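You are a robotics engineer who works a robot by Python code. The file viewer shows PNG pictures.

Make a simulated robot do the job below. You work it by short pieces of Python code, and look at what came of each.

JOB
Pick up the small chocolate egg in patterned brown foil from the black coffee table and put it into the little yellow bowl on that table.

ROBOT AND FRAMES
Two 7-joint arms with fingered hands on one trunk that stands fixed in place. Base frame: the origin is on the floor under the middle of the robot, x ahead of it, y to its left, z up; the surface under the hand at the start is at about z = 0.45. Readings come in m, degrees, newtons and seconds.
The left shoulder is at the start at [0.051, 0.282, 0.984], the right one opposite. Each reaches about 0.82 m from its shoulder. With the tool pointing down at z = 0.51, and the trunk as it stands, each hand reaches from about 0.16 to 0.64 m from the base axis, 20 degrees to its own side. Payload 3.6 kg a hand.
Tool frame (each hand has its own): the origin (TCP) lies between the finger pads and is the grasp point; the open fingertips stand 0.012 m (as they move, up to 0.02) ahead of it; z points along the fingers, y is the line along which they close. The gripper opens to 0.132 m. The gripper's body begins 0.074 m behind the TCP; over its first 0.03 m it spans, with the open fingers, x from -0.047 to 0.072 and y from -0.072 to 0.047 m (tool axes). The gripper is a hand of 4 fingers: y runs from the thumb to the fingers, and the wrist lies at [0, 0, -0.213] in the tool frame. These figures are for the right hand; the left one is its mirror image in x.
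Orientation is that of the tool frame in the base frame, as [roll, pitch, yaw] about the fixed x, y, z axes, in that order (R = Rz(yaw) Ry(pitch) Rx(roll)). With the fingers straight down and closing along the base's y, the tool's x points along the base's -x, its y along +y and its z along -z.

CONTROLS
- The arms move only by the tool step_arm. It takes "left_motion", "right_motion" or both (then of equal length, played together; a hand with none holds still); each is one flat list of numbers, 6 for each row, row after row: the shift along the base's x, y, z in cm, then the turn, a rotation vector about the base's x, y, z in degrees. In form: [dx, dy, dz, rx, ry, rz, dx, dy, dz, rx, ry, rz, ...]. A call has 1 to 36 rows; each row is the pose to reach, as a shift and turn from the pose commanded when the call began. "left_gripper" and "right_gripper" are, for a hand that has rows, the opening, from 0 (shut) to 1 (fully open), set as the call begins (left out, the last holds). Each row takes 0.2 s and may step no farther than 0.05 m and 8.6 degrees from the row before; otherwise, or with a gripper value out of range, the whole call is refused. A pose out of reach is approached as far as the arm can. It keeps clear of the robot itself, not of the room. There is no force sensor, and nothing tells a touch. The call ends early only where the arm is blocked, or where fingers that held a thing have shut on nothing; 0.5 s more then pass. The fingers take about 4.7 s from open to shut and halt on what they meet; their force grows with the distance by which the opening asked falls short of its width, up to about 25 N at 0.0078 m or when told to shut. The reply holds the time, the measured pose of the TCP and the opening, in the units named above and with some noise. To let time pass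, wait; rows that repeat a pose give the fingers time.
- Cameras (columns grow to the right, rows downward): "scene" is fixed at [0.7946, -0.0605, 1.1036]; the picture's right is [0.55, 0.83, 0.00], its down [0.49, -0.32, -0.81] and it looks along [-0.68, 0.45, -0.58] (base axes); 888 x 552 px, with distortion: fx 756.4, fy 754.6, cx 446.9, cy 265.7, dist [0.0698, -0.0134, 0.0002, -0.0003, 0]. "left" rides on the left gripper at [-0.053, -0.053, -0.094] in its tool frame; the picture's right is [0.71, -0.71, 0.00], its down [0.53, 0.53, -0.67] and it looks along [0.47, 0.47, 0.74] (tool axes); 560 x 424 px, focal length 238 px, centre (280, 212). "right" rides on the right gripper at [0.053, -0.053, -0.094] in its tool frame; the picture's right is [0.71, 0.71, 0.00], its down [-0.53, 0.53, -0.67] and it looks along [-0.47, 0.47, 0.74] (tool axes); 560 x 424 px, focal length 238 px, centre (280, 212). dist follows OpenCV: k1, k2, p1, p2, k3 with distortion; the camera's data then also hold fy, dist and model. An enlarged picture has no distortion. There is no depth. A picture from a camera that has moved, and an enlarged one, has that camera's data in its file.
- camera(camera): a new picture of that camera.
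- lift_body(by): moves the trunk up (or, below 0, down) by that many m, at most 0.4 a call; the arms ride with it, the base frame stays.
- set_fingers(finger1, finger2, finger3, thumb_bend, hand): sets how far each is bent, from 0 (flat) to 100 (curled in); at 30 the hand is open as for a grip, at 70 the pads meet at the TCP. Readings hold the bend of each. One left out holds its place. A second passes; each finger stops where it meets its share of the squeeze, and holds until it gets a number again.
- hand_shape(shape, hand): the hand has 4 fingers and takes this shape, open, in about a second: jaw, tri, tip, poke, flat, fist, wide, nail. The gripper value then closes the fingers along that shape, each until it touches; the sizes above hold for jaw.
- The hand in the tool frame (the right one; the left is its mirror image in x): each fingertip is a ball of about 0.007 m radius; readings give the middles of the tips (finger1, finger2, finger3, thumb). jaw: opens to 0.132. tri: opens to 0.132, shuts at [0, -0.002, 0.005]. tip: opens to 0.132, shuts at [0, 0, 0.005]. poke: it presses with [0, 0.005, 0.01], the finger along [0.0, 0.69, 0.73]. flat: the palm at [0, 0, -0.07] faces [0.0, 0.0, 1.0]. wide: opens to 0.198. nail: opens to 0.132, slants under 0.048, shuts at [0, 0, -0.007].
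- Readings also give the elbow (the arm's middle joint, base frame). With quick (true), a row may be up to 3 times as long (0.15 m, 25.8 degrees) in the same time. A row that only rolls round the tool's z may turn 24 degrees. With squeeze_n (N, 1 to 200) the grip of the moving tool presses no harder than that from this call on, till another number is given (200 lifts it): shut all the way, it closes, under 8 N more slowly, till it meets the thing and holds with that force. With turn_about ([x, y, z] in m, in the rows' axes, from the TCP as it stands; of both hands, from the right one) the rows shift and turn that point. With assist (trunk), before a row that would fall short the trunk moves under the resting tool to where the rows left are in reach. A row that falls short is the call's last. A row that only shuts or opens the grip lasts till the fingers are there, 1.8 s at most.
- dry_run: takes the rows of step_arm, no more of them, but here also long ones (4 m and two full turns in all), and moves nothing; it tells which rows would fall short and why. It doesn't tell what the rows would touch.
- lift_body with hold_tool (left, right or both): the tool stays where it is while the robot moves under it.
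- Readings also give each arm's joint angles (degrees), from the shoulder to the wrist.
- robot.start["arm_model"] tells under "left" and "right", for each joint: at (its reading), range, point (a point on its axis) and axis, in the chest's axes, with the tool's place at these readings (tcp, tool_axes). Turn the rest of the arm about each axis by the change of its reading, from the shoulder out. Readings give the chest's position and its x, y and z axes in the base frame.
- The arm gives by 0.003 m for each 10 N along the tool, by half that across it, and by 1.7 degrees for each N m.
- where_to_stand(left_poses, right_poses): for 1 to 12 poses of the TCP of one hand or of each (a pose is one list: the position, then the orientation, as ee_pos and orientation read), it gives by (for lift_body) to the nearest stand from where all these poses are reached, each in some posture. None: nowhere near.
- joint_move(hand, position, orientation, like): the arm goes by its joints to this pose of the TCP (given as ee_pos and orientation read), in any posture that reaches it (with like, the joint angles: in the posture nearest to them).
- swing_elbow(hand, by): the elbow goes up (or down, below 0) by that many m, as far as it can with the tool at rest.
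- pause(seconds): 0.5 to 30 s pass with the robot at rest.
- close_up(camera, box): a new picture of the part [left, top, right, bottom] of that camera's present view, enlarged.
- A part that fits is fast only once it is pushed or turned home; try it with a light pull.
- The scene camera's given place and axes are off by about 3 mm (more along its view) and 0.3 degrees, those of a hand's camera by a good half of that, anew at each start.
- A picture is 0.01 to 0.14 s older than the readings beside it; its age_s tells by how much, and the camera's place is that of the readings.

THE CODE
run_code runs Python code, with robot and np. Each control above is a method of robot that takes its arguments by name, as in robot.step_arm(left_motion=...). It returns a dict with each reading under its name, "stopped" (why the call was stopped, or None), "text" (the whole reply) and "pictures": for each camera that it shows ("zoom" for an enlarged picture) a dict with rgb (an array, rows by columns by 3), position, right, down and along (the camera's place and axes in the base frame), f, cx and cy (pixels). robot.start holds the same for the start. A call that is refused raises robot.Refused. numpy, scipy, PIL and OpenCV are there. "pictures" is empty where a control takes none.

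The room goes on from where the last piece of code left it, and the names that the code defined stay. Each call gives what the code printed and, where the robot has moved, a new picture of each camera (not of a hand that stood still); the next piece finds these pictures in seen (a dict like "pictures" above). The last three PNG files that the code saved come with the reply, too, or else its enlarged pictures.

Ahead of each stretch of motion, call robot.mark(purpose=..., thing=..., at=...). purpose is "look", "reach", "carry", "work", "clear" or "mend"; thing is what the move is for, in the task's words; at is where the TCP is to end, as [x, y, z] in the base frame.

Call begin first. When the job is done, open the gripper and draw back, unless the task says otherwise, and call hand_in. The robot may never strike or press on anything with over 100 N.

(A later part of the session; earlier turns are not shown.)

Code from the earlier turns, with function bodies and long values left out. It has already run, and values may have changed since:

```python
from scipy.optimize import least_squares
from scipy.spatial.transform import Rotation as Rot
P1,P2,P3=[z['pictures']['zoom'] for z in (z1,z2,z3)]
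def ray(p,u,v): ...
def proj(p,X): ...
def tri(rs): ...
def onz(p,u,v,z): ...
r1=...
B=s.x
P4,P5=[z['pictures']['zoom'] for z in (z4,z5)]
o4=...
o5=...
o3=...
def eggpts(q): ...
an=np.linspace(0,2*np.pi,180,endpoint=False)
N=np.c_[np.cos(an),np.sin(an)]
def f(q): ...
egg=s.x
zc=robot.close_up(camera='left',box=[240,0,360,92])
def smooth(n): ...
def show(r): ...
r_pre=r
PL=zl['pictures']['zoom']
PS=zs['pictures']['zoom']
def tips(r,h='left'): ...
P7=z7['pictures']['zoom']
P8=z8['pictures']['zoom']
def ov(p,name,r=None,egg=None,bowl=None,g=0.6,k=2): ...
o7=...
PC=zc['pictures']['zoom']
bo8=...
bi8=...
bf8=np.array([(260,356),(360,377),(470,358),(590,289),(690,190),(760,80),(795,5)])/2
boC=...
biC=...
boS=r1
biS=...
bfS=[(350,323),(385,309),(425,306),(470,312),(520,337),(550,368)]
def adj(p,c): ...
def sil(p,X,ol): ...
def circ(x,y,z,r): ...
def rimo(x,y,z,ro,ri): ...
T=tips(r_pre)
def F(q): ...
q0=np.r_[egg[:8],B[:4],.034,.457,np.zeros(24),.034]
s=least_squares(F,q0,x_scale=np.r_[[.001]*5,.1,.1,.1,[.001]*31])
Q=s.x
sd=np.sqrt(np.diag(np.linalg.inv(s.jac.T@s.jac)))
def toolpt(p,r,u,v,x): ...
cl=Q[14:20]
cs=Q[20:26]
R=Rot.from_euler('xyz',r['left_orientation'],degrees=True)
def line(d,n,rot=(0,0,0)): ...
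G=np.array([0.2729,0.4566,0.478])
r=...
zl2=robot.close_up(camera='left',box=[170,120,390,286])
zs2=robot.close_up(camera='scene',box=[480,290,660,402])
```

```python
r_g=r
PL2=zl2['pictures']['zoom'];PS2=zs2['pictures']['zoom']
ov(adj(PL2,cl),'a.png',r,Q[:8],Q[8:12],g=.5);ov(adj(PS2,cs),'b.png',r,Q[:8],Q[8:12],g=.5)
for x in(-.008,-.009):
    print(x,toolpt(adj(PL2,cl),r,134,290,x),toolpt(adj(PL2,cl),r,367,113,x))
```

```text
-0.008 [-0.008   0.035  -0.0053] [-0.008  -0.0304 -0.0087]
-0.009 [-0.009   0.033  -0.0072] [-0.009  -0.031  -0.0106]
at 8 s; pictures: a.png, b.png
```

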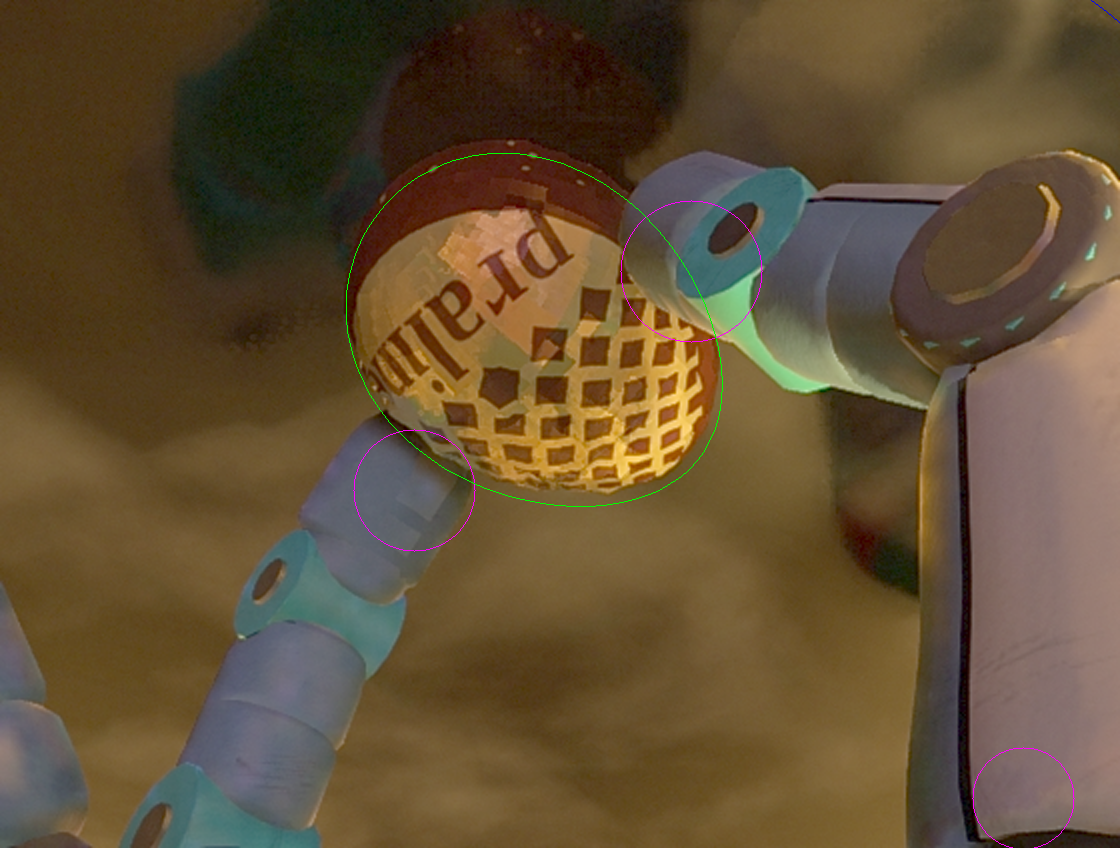

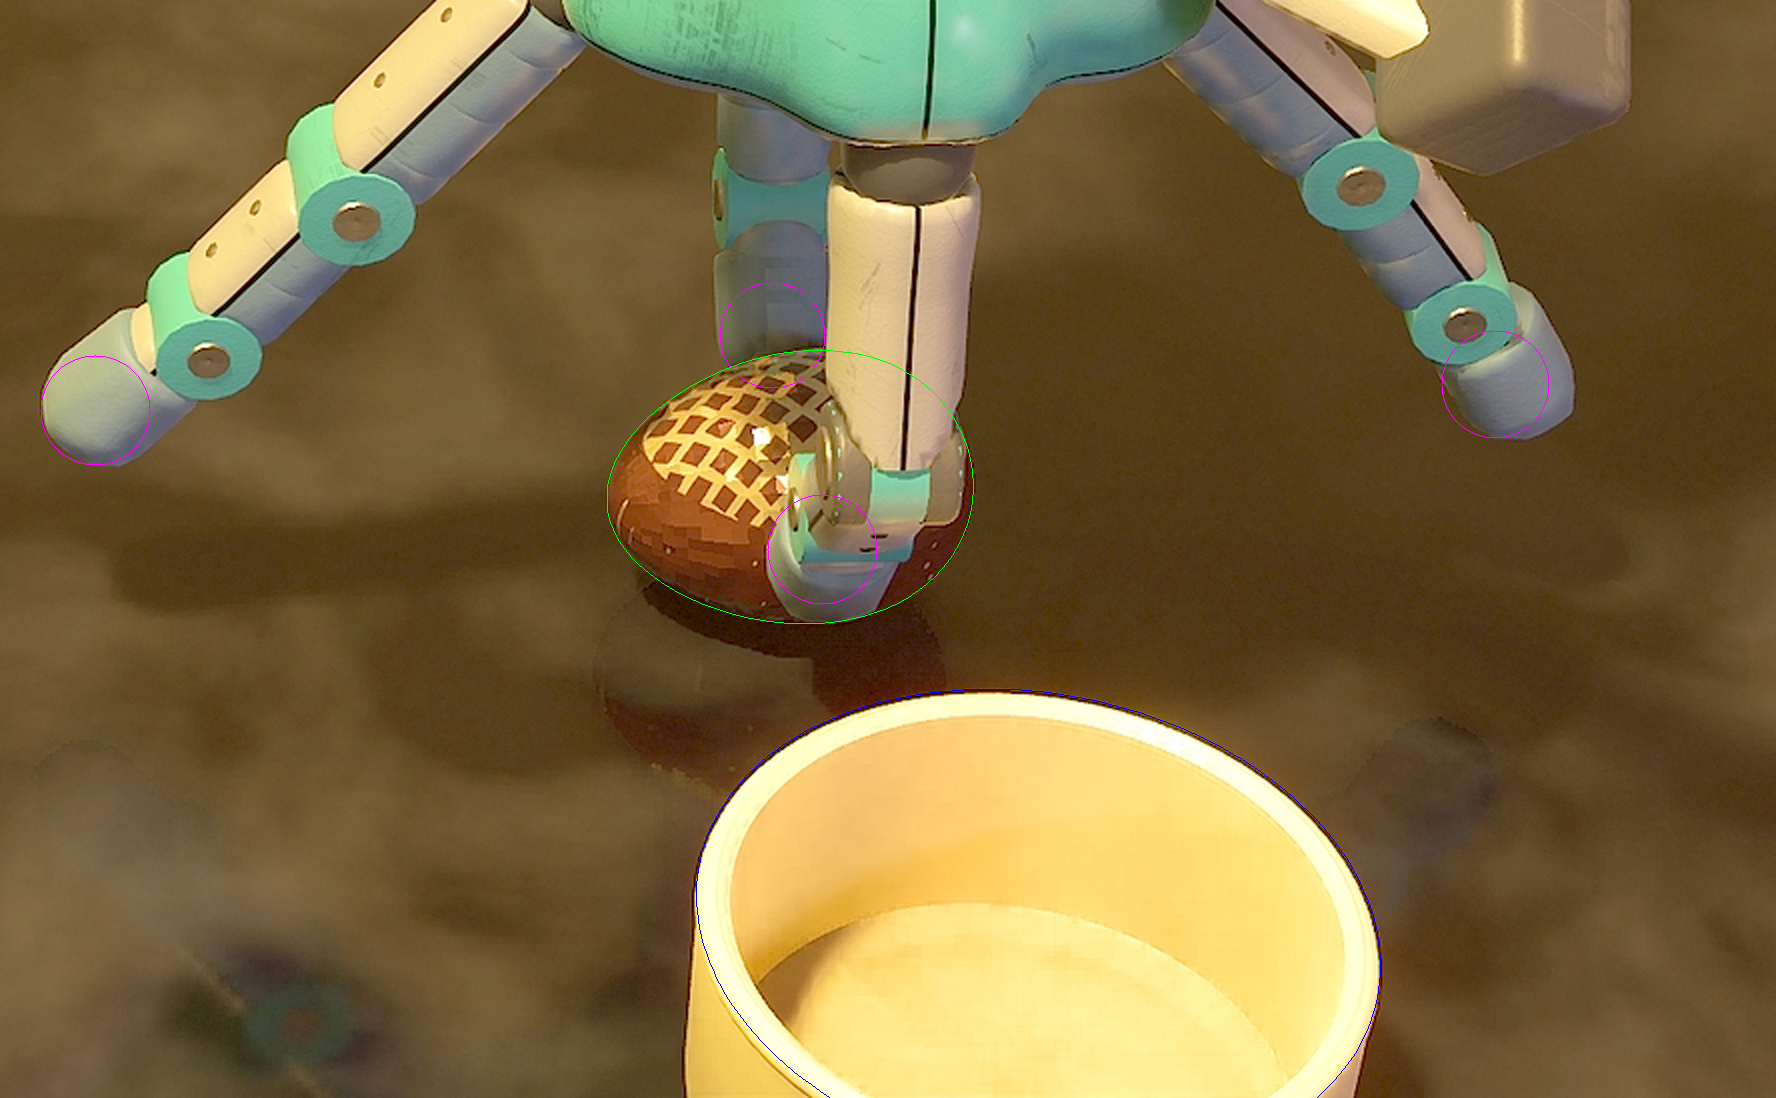

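```python
robot.mark(purpose='carry',thing='small chocolate egg in patterned brown foil',at=[0.3622,0.4127,0.491])
r=robot.step_arm(left_motion=line([0,0,0.012],3));show(r)
zl3=robot.close_up(camera='left',box=[170,120,390,286])
zs3=robot.close_up(camera='scene',box=[480,290,660,402])
print(zs3.get('left_gripper_width'))
```

```text
None
{'time_s': 8.7, 'left_ee_pos': [0.272, 0.4557, 0.4904], 'left_orientation': [179.8, 0.3, -121.6], 'left_gripper_width': 0.0285, 'left_shape': 'tip', 'left_bend': [19.0, 61.0, 13.0, 62.0], 'left_fingertips': [[-0.0843, 0.0002, -0.0016], [0.0001, 0.0211, 0.0046], [0.0883, 0.0003, -0.0019], [0.0007, -0.0197, 0.0052]], 'left_joint angles': [-6.6, 60.6, -20.5, 108.4, -130.8, 70.2, -5.9], 'left_elbow': [0.0226, 0.5504, 0.8222], "left joints allow a turn about the tool's z of": [190.0, -220.0], 'chest position': [0.0281, 0.0006, 0.9842]}
None
at 9 s; pictures: scene, left, 026_zoom.png, 027_zoom.png
```

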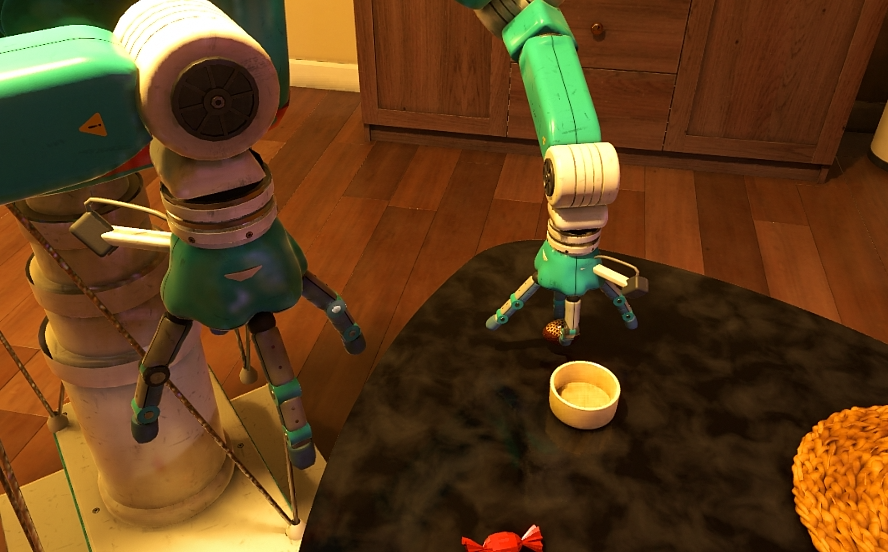

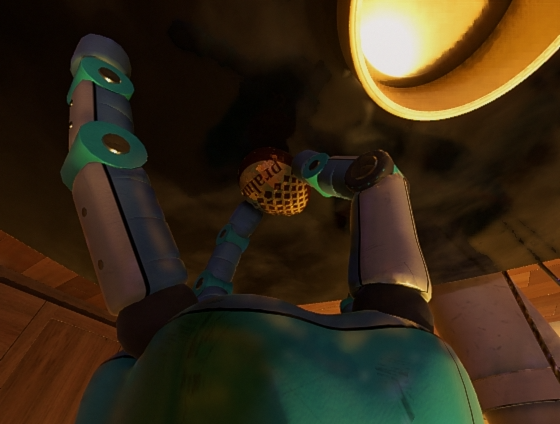

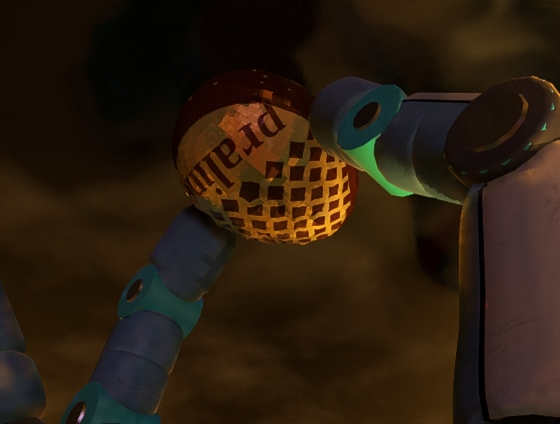

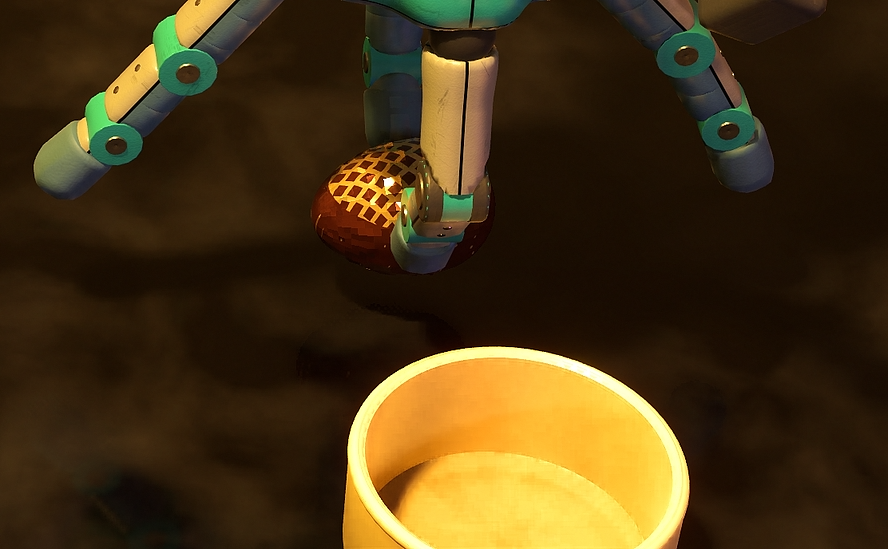

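```python
p0=np.array(r['left_ee_pos']);p3=np.array([0.3622,0.4127,0.515])
p1=p0+[0,0,0.062];p2=p3+[0,0,0.04]
t=smooth(11)[:,None]
path=(1-t)**3*p0+3*(1-t)**2*t*p1+3*(1-t)*t*t*p2+t**3*p3
print(np.round(path,3))
r=robot.step_arm(left_motion=np.c_[(path-p0)*100,np.zeros((len(t),3))].ravel().tolist());show(r)
zl4=robot.close_up(camera='left',box=[150,60,410,257])
zs4=robot.close_up(camera='scene',box=[500,320,690,438])
PL4=zl4['pictures']['zoom'];PS4=zs4['pictures']['zoom']
ov(adj(PL4,cl),'a.png',r,None,Q[8:12],g=.7);ov(adj(PS4,cs),'b.png',r,None,Q[8:12],g=.7)
```

```text
[[0.272 0.456 0.495]
 [0.274 0.455 0.505]
 [0.28  0.452 0.519]
 [0.292 0.446 0.531]
 [0.308 0.439 0.539]
 [0.326 0.43  0.542]
 [0.343 0.422 0.539]
 [0.354 0.416 0.533]
 [0.36  0.414 0.524]
 [0.362 0.413 0.518]
 [0.362 0.413 0.515]]
None
{'time_s': 11.2, 'left_ee_pos': [0.3614, 0.4128, 0.5162], 'left_orientation': [179.8, 0.3, -121.6], 'left_gripper_width': 0.0285, 'left_shape': 'tip', 'left_bend': [19.0, 61.0, 13.0, 62.0], 'left_fingertips': [[-0.0843, 0.0002, -0.0016], [0.0001, 0.0211, 0.0046], [0.0883, 0.0003, -0.0019], [0.0007, -0.0197, 0.0052]], 'left_joint angles': [11.2, 54.0, -24.8, 102.3, -130.2, 81.5, -3.6], 'left_elbow': [0.104, 0.5264, 0.7931], "left joints allow a turn about the tool's z of": [180.0, -210.0], 'chest position': [0.0281, 0.0006, 0.9849]}
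at 11 s; pictures: scene, left, a.png, b.png
```

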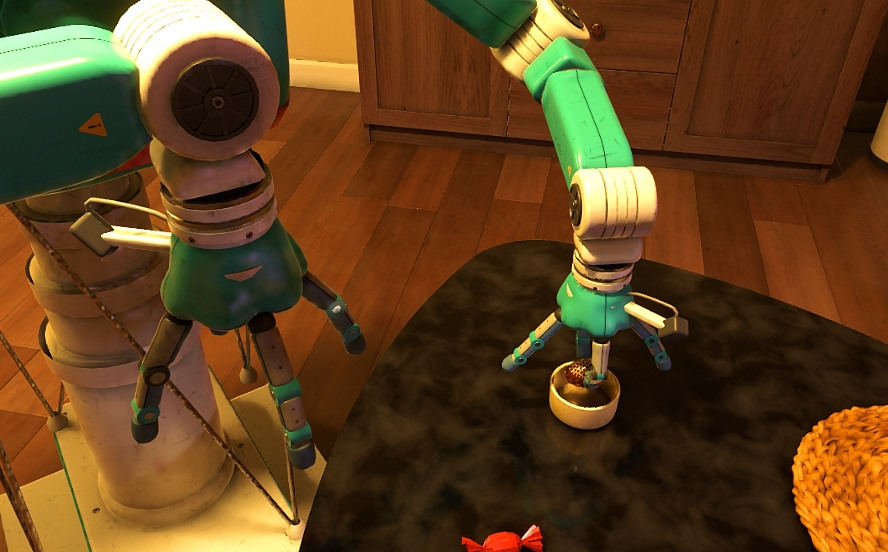

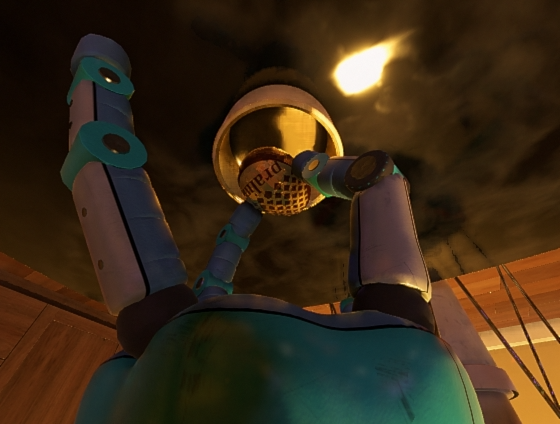

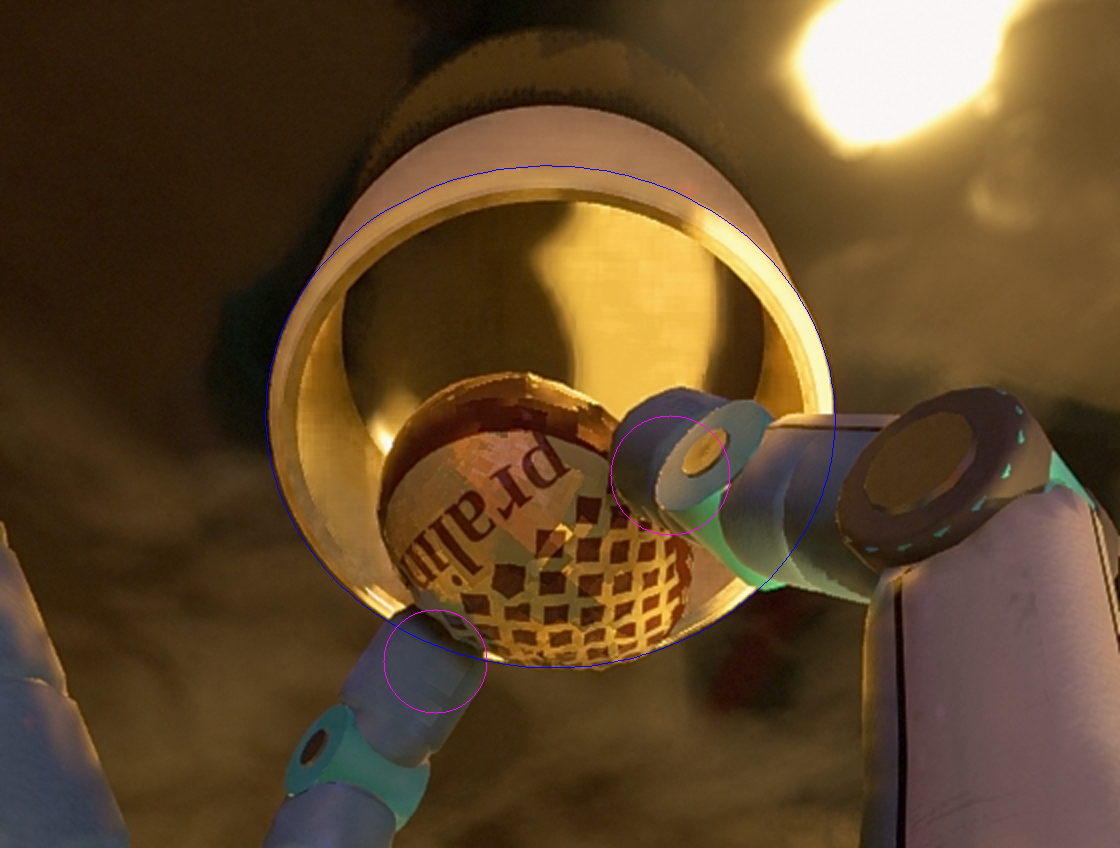

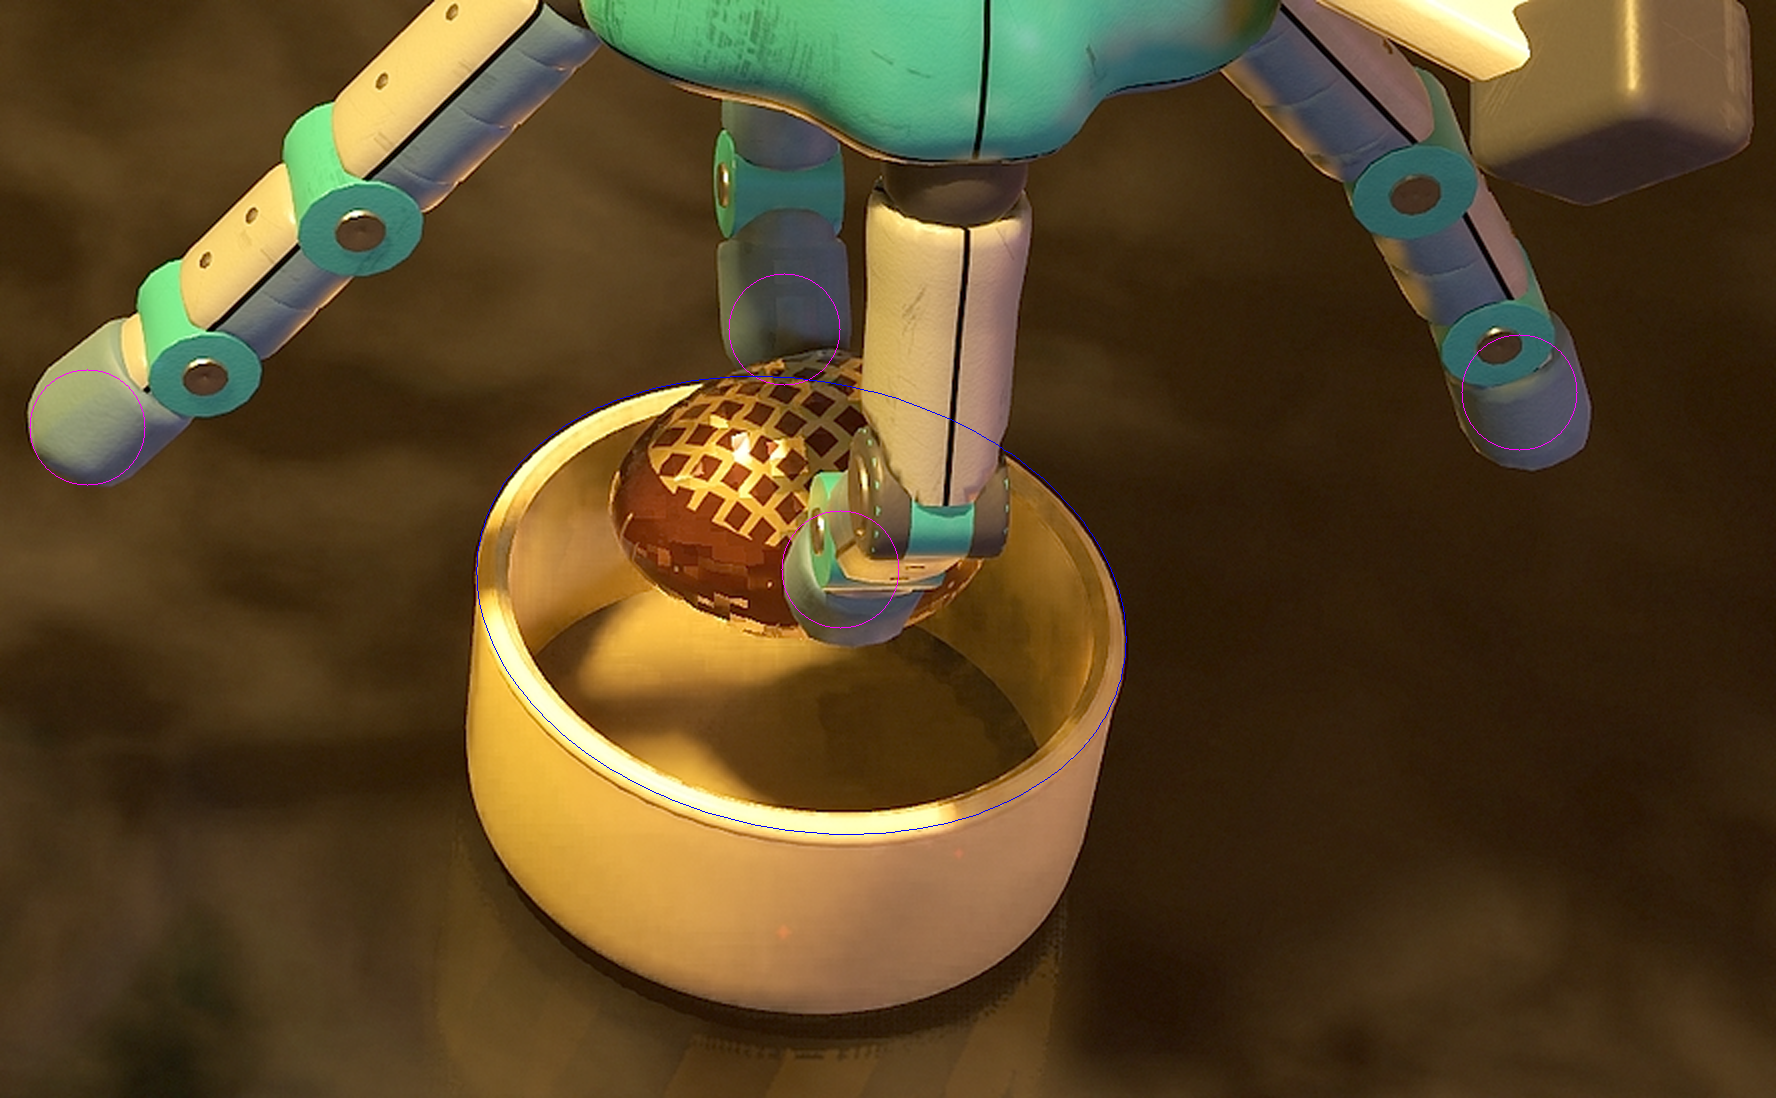

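```python
D=np.array([0.3624,0.4128,0.490])
robot.mark(purpose='carry',thing='small chocolate egg into the little yellow bowl',at=D.tolist())
r=robot.step_arm(left_motion=line(D-np.array(r['left_ee_pos']),5));show(r)
if r['stopped'] is None and np.linalg.norm(D-r['left_ee_pos'])<0.003:
    robot.mark(purpose='clear',thing='small chocolate egg in the little yellow bowl',at=[0.3624,0.4128,0.65])
    r=robot.step_arm(left_motion=[0]*6,left_gripper=0.035/0.132);show(r)
zl5=robot.close_up(camera='left',box=[150,80,410,277])
zs5=robot.close_up(camera='scene',box=[500,320,690,438])
ov(adj(zl5['pictures']['zoom'],cl),'a.png',r,None,Q[8:12],g=.7);ov(adj(zs5['pictures']['zoom'],cs),'b.png',r,None,Q[8:12],g=.7)
```

```text
None
{'time_s': 12.4, 'left_ee_pos': [0.3646, 0.4125, 0.4902], 'left_orientation': [179.7, 0.2, -121.6], 'left_gripper_width': 0.0285, 'left_shape': 'tip', 'left_bend': [19.0, 61.0, 13.0, 62.0], 'left_fingertips': [[-0.0843, 0.0002, -0.0016], [0.0001, 0.0211, 0.0046], [0.0883, 0.0003, -0.0019], [0.0007, -0.0197, 0.0052]], 'left_joint angles': [11.8, 51.7, -26.8, 97.6, -132.0, 78.4, -5.1], 'left_elbow': [0.1038, 0.5168, 0.7802], "left joints allow a turn about the tool's z of": [180.0, -210.0], 'chest position': [0.0282, 0.0006, 0.9848]}
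None
{'time_s': 13.7, 'left_ee_pos': [0.3644, 0.413, 0.4899], 'left_orientation': [179.8, 0.3, -121.6], 'left_gripper_width': 0.0348, 'left_shape': 'tip', 'left_bend': [13.0, 59.0, 9.0, 60.0], 'left_fingertips': [[-0.0903, -0.0006, -0.0057], [0.0001, 0.0244, 0.0045], [0.0921, -0.0004, -0.006], [0.0005, -0.024, 0.0047]], 'left_joint angles': [11.8, 51.7, -26.8, 97.6, -132.0, 78.3, -5.2], 'left_elbow': [0.1038, 0.5168, 0.7802], "left joints allow a turn about the tool's z of": [180.0, -210.0], 'chest position': [0.0281, 0.0005, 0.9848]}
at 14 s; pictures: scene, left, a.png, b.png
```

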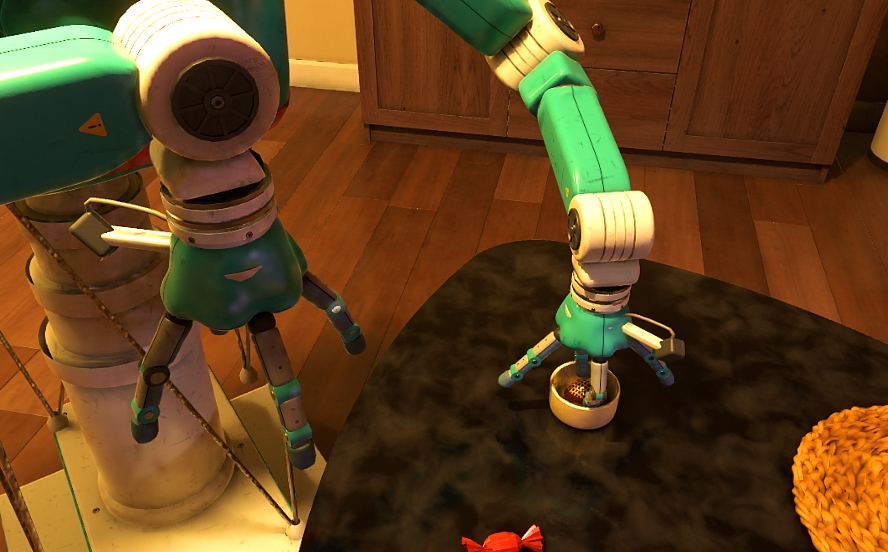

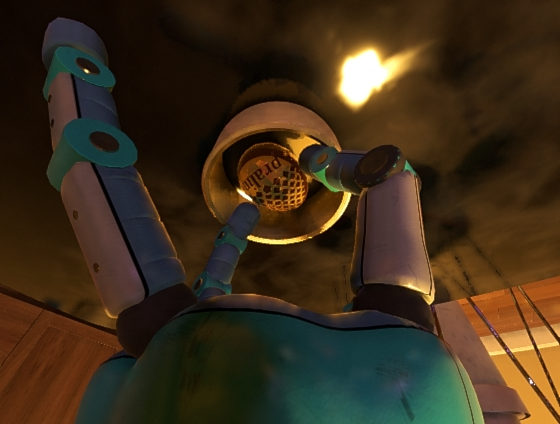

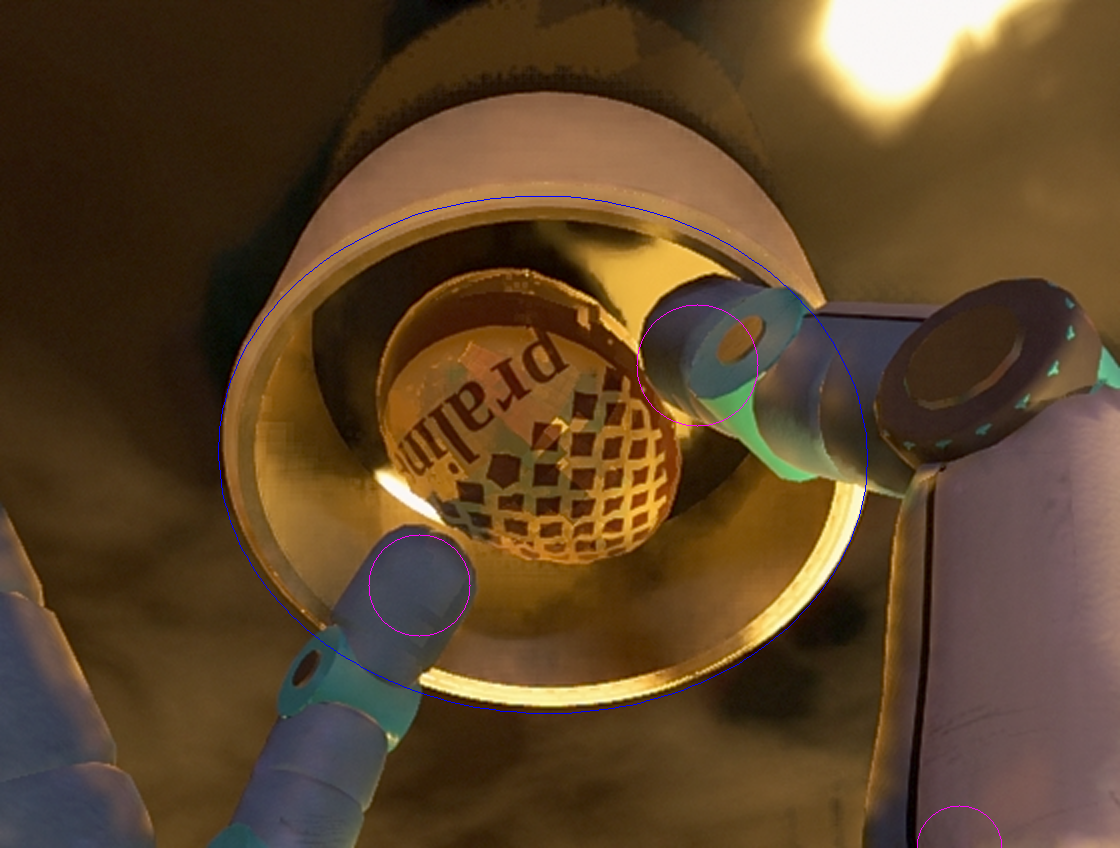

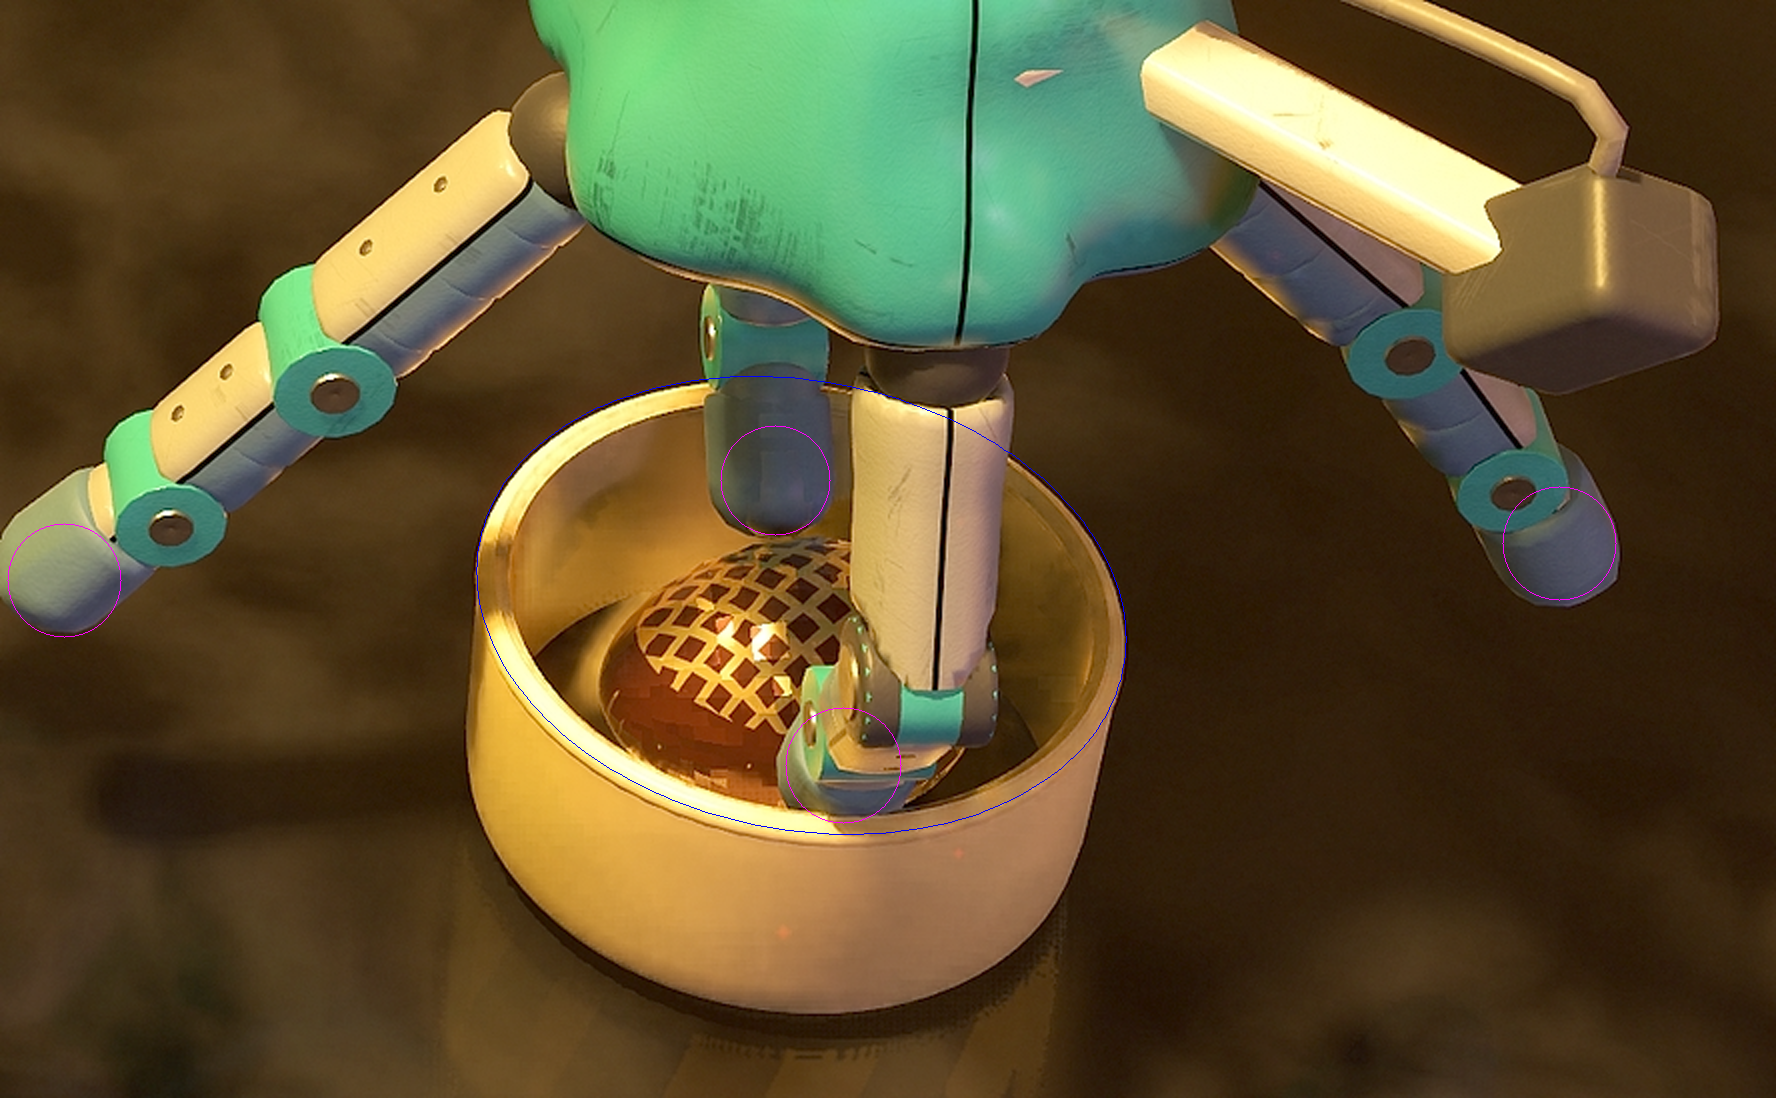

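```python
robot.mark(purpose='clear',thing='small chocolate egg in the little yellow bowl',at=[0.363,0.413,0.67])
r=robot.step_arm(left_motion=[-0.05,0,0.8,0,0,0,-0.1,0,2.5,0,0,0])
r=robot.step_arm(left_motion=line([0,0,0.155],12),left_gripper=1.0,squeeze_n=200);show(r)
z=robot.close_up(camera='scene',box=[500,320,690,438])
```

```text
None
{'time_s': 17.4, 'left_ee_pos': [0.363, 0.4136, 0.6686], 'left_orientation': [179.8, 0.3, -121.6], 'left_gripper_width': 0.1317, 'left_shape': 'tip', 'left_bend': [6.0, 30.0, 9.0, 30.0], 'left_fingertips': [[-0.0957, 0.0001, -0.0085], [0.0, 0.0735, 0.0045], [0.0921, -0.0004, -0.006], [0.0003, -0.0733, 0.0045]], 'left_joint angles': [14.3, 66.4, -12.3, 120.0, -113.2, 97.5, 5.0], 'left_elbow': [0.1154, 0.5624, 0.8592], "left joints allow a turn about the tool's z of": [180.0, -170.0], 'chest position': [0.0275, 0.0001, 0.9862]}
at 17 s; pictures: scene, left, 040_zoom.png
```

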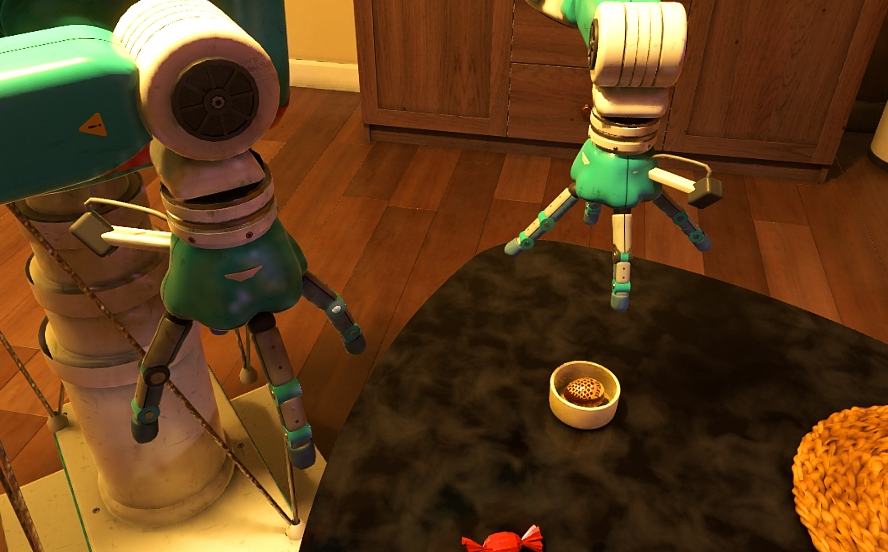

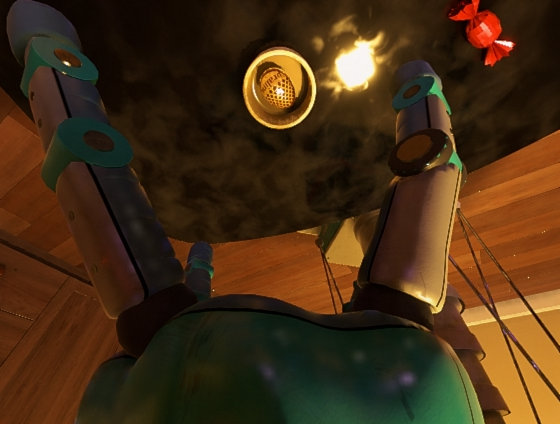

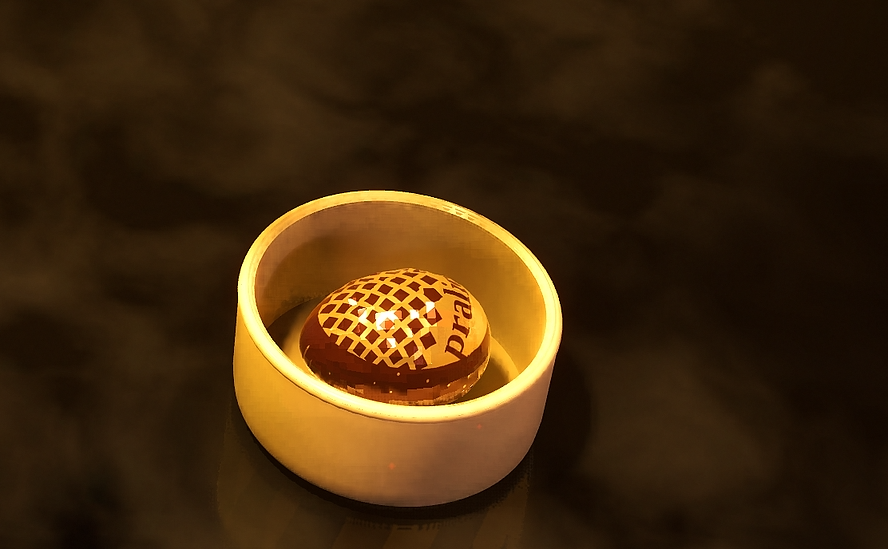

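Request:
hand_in()

```text
Handed in.
```

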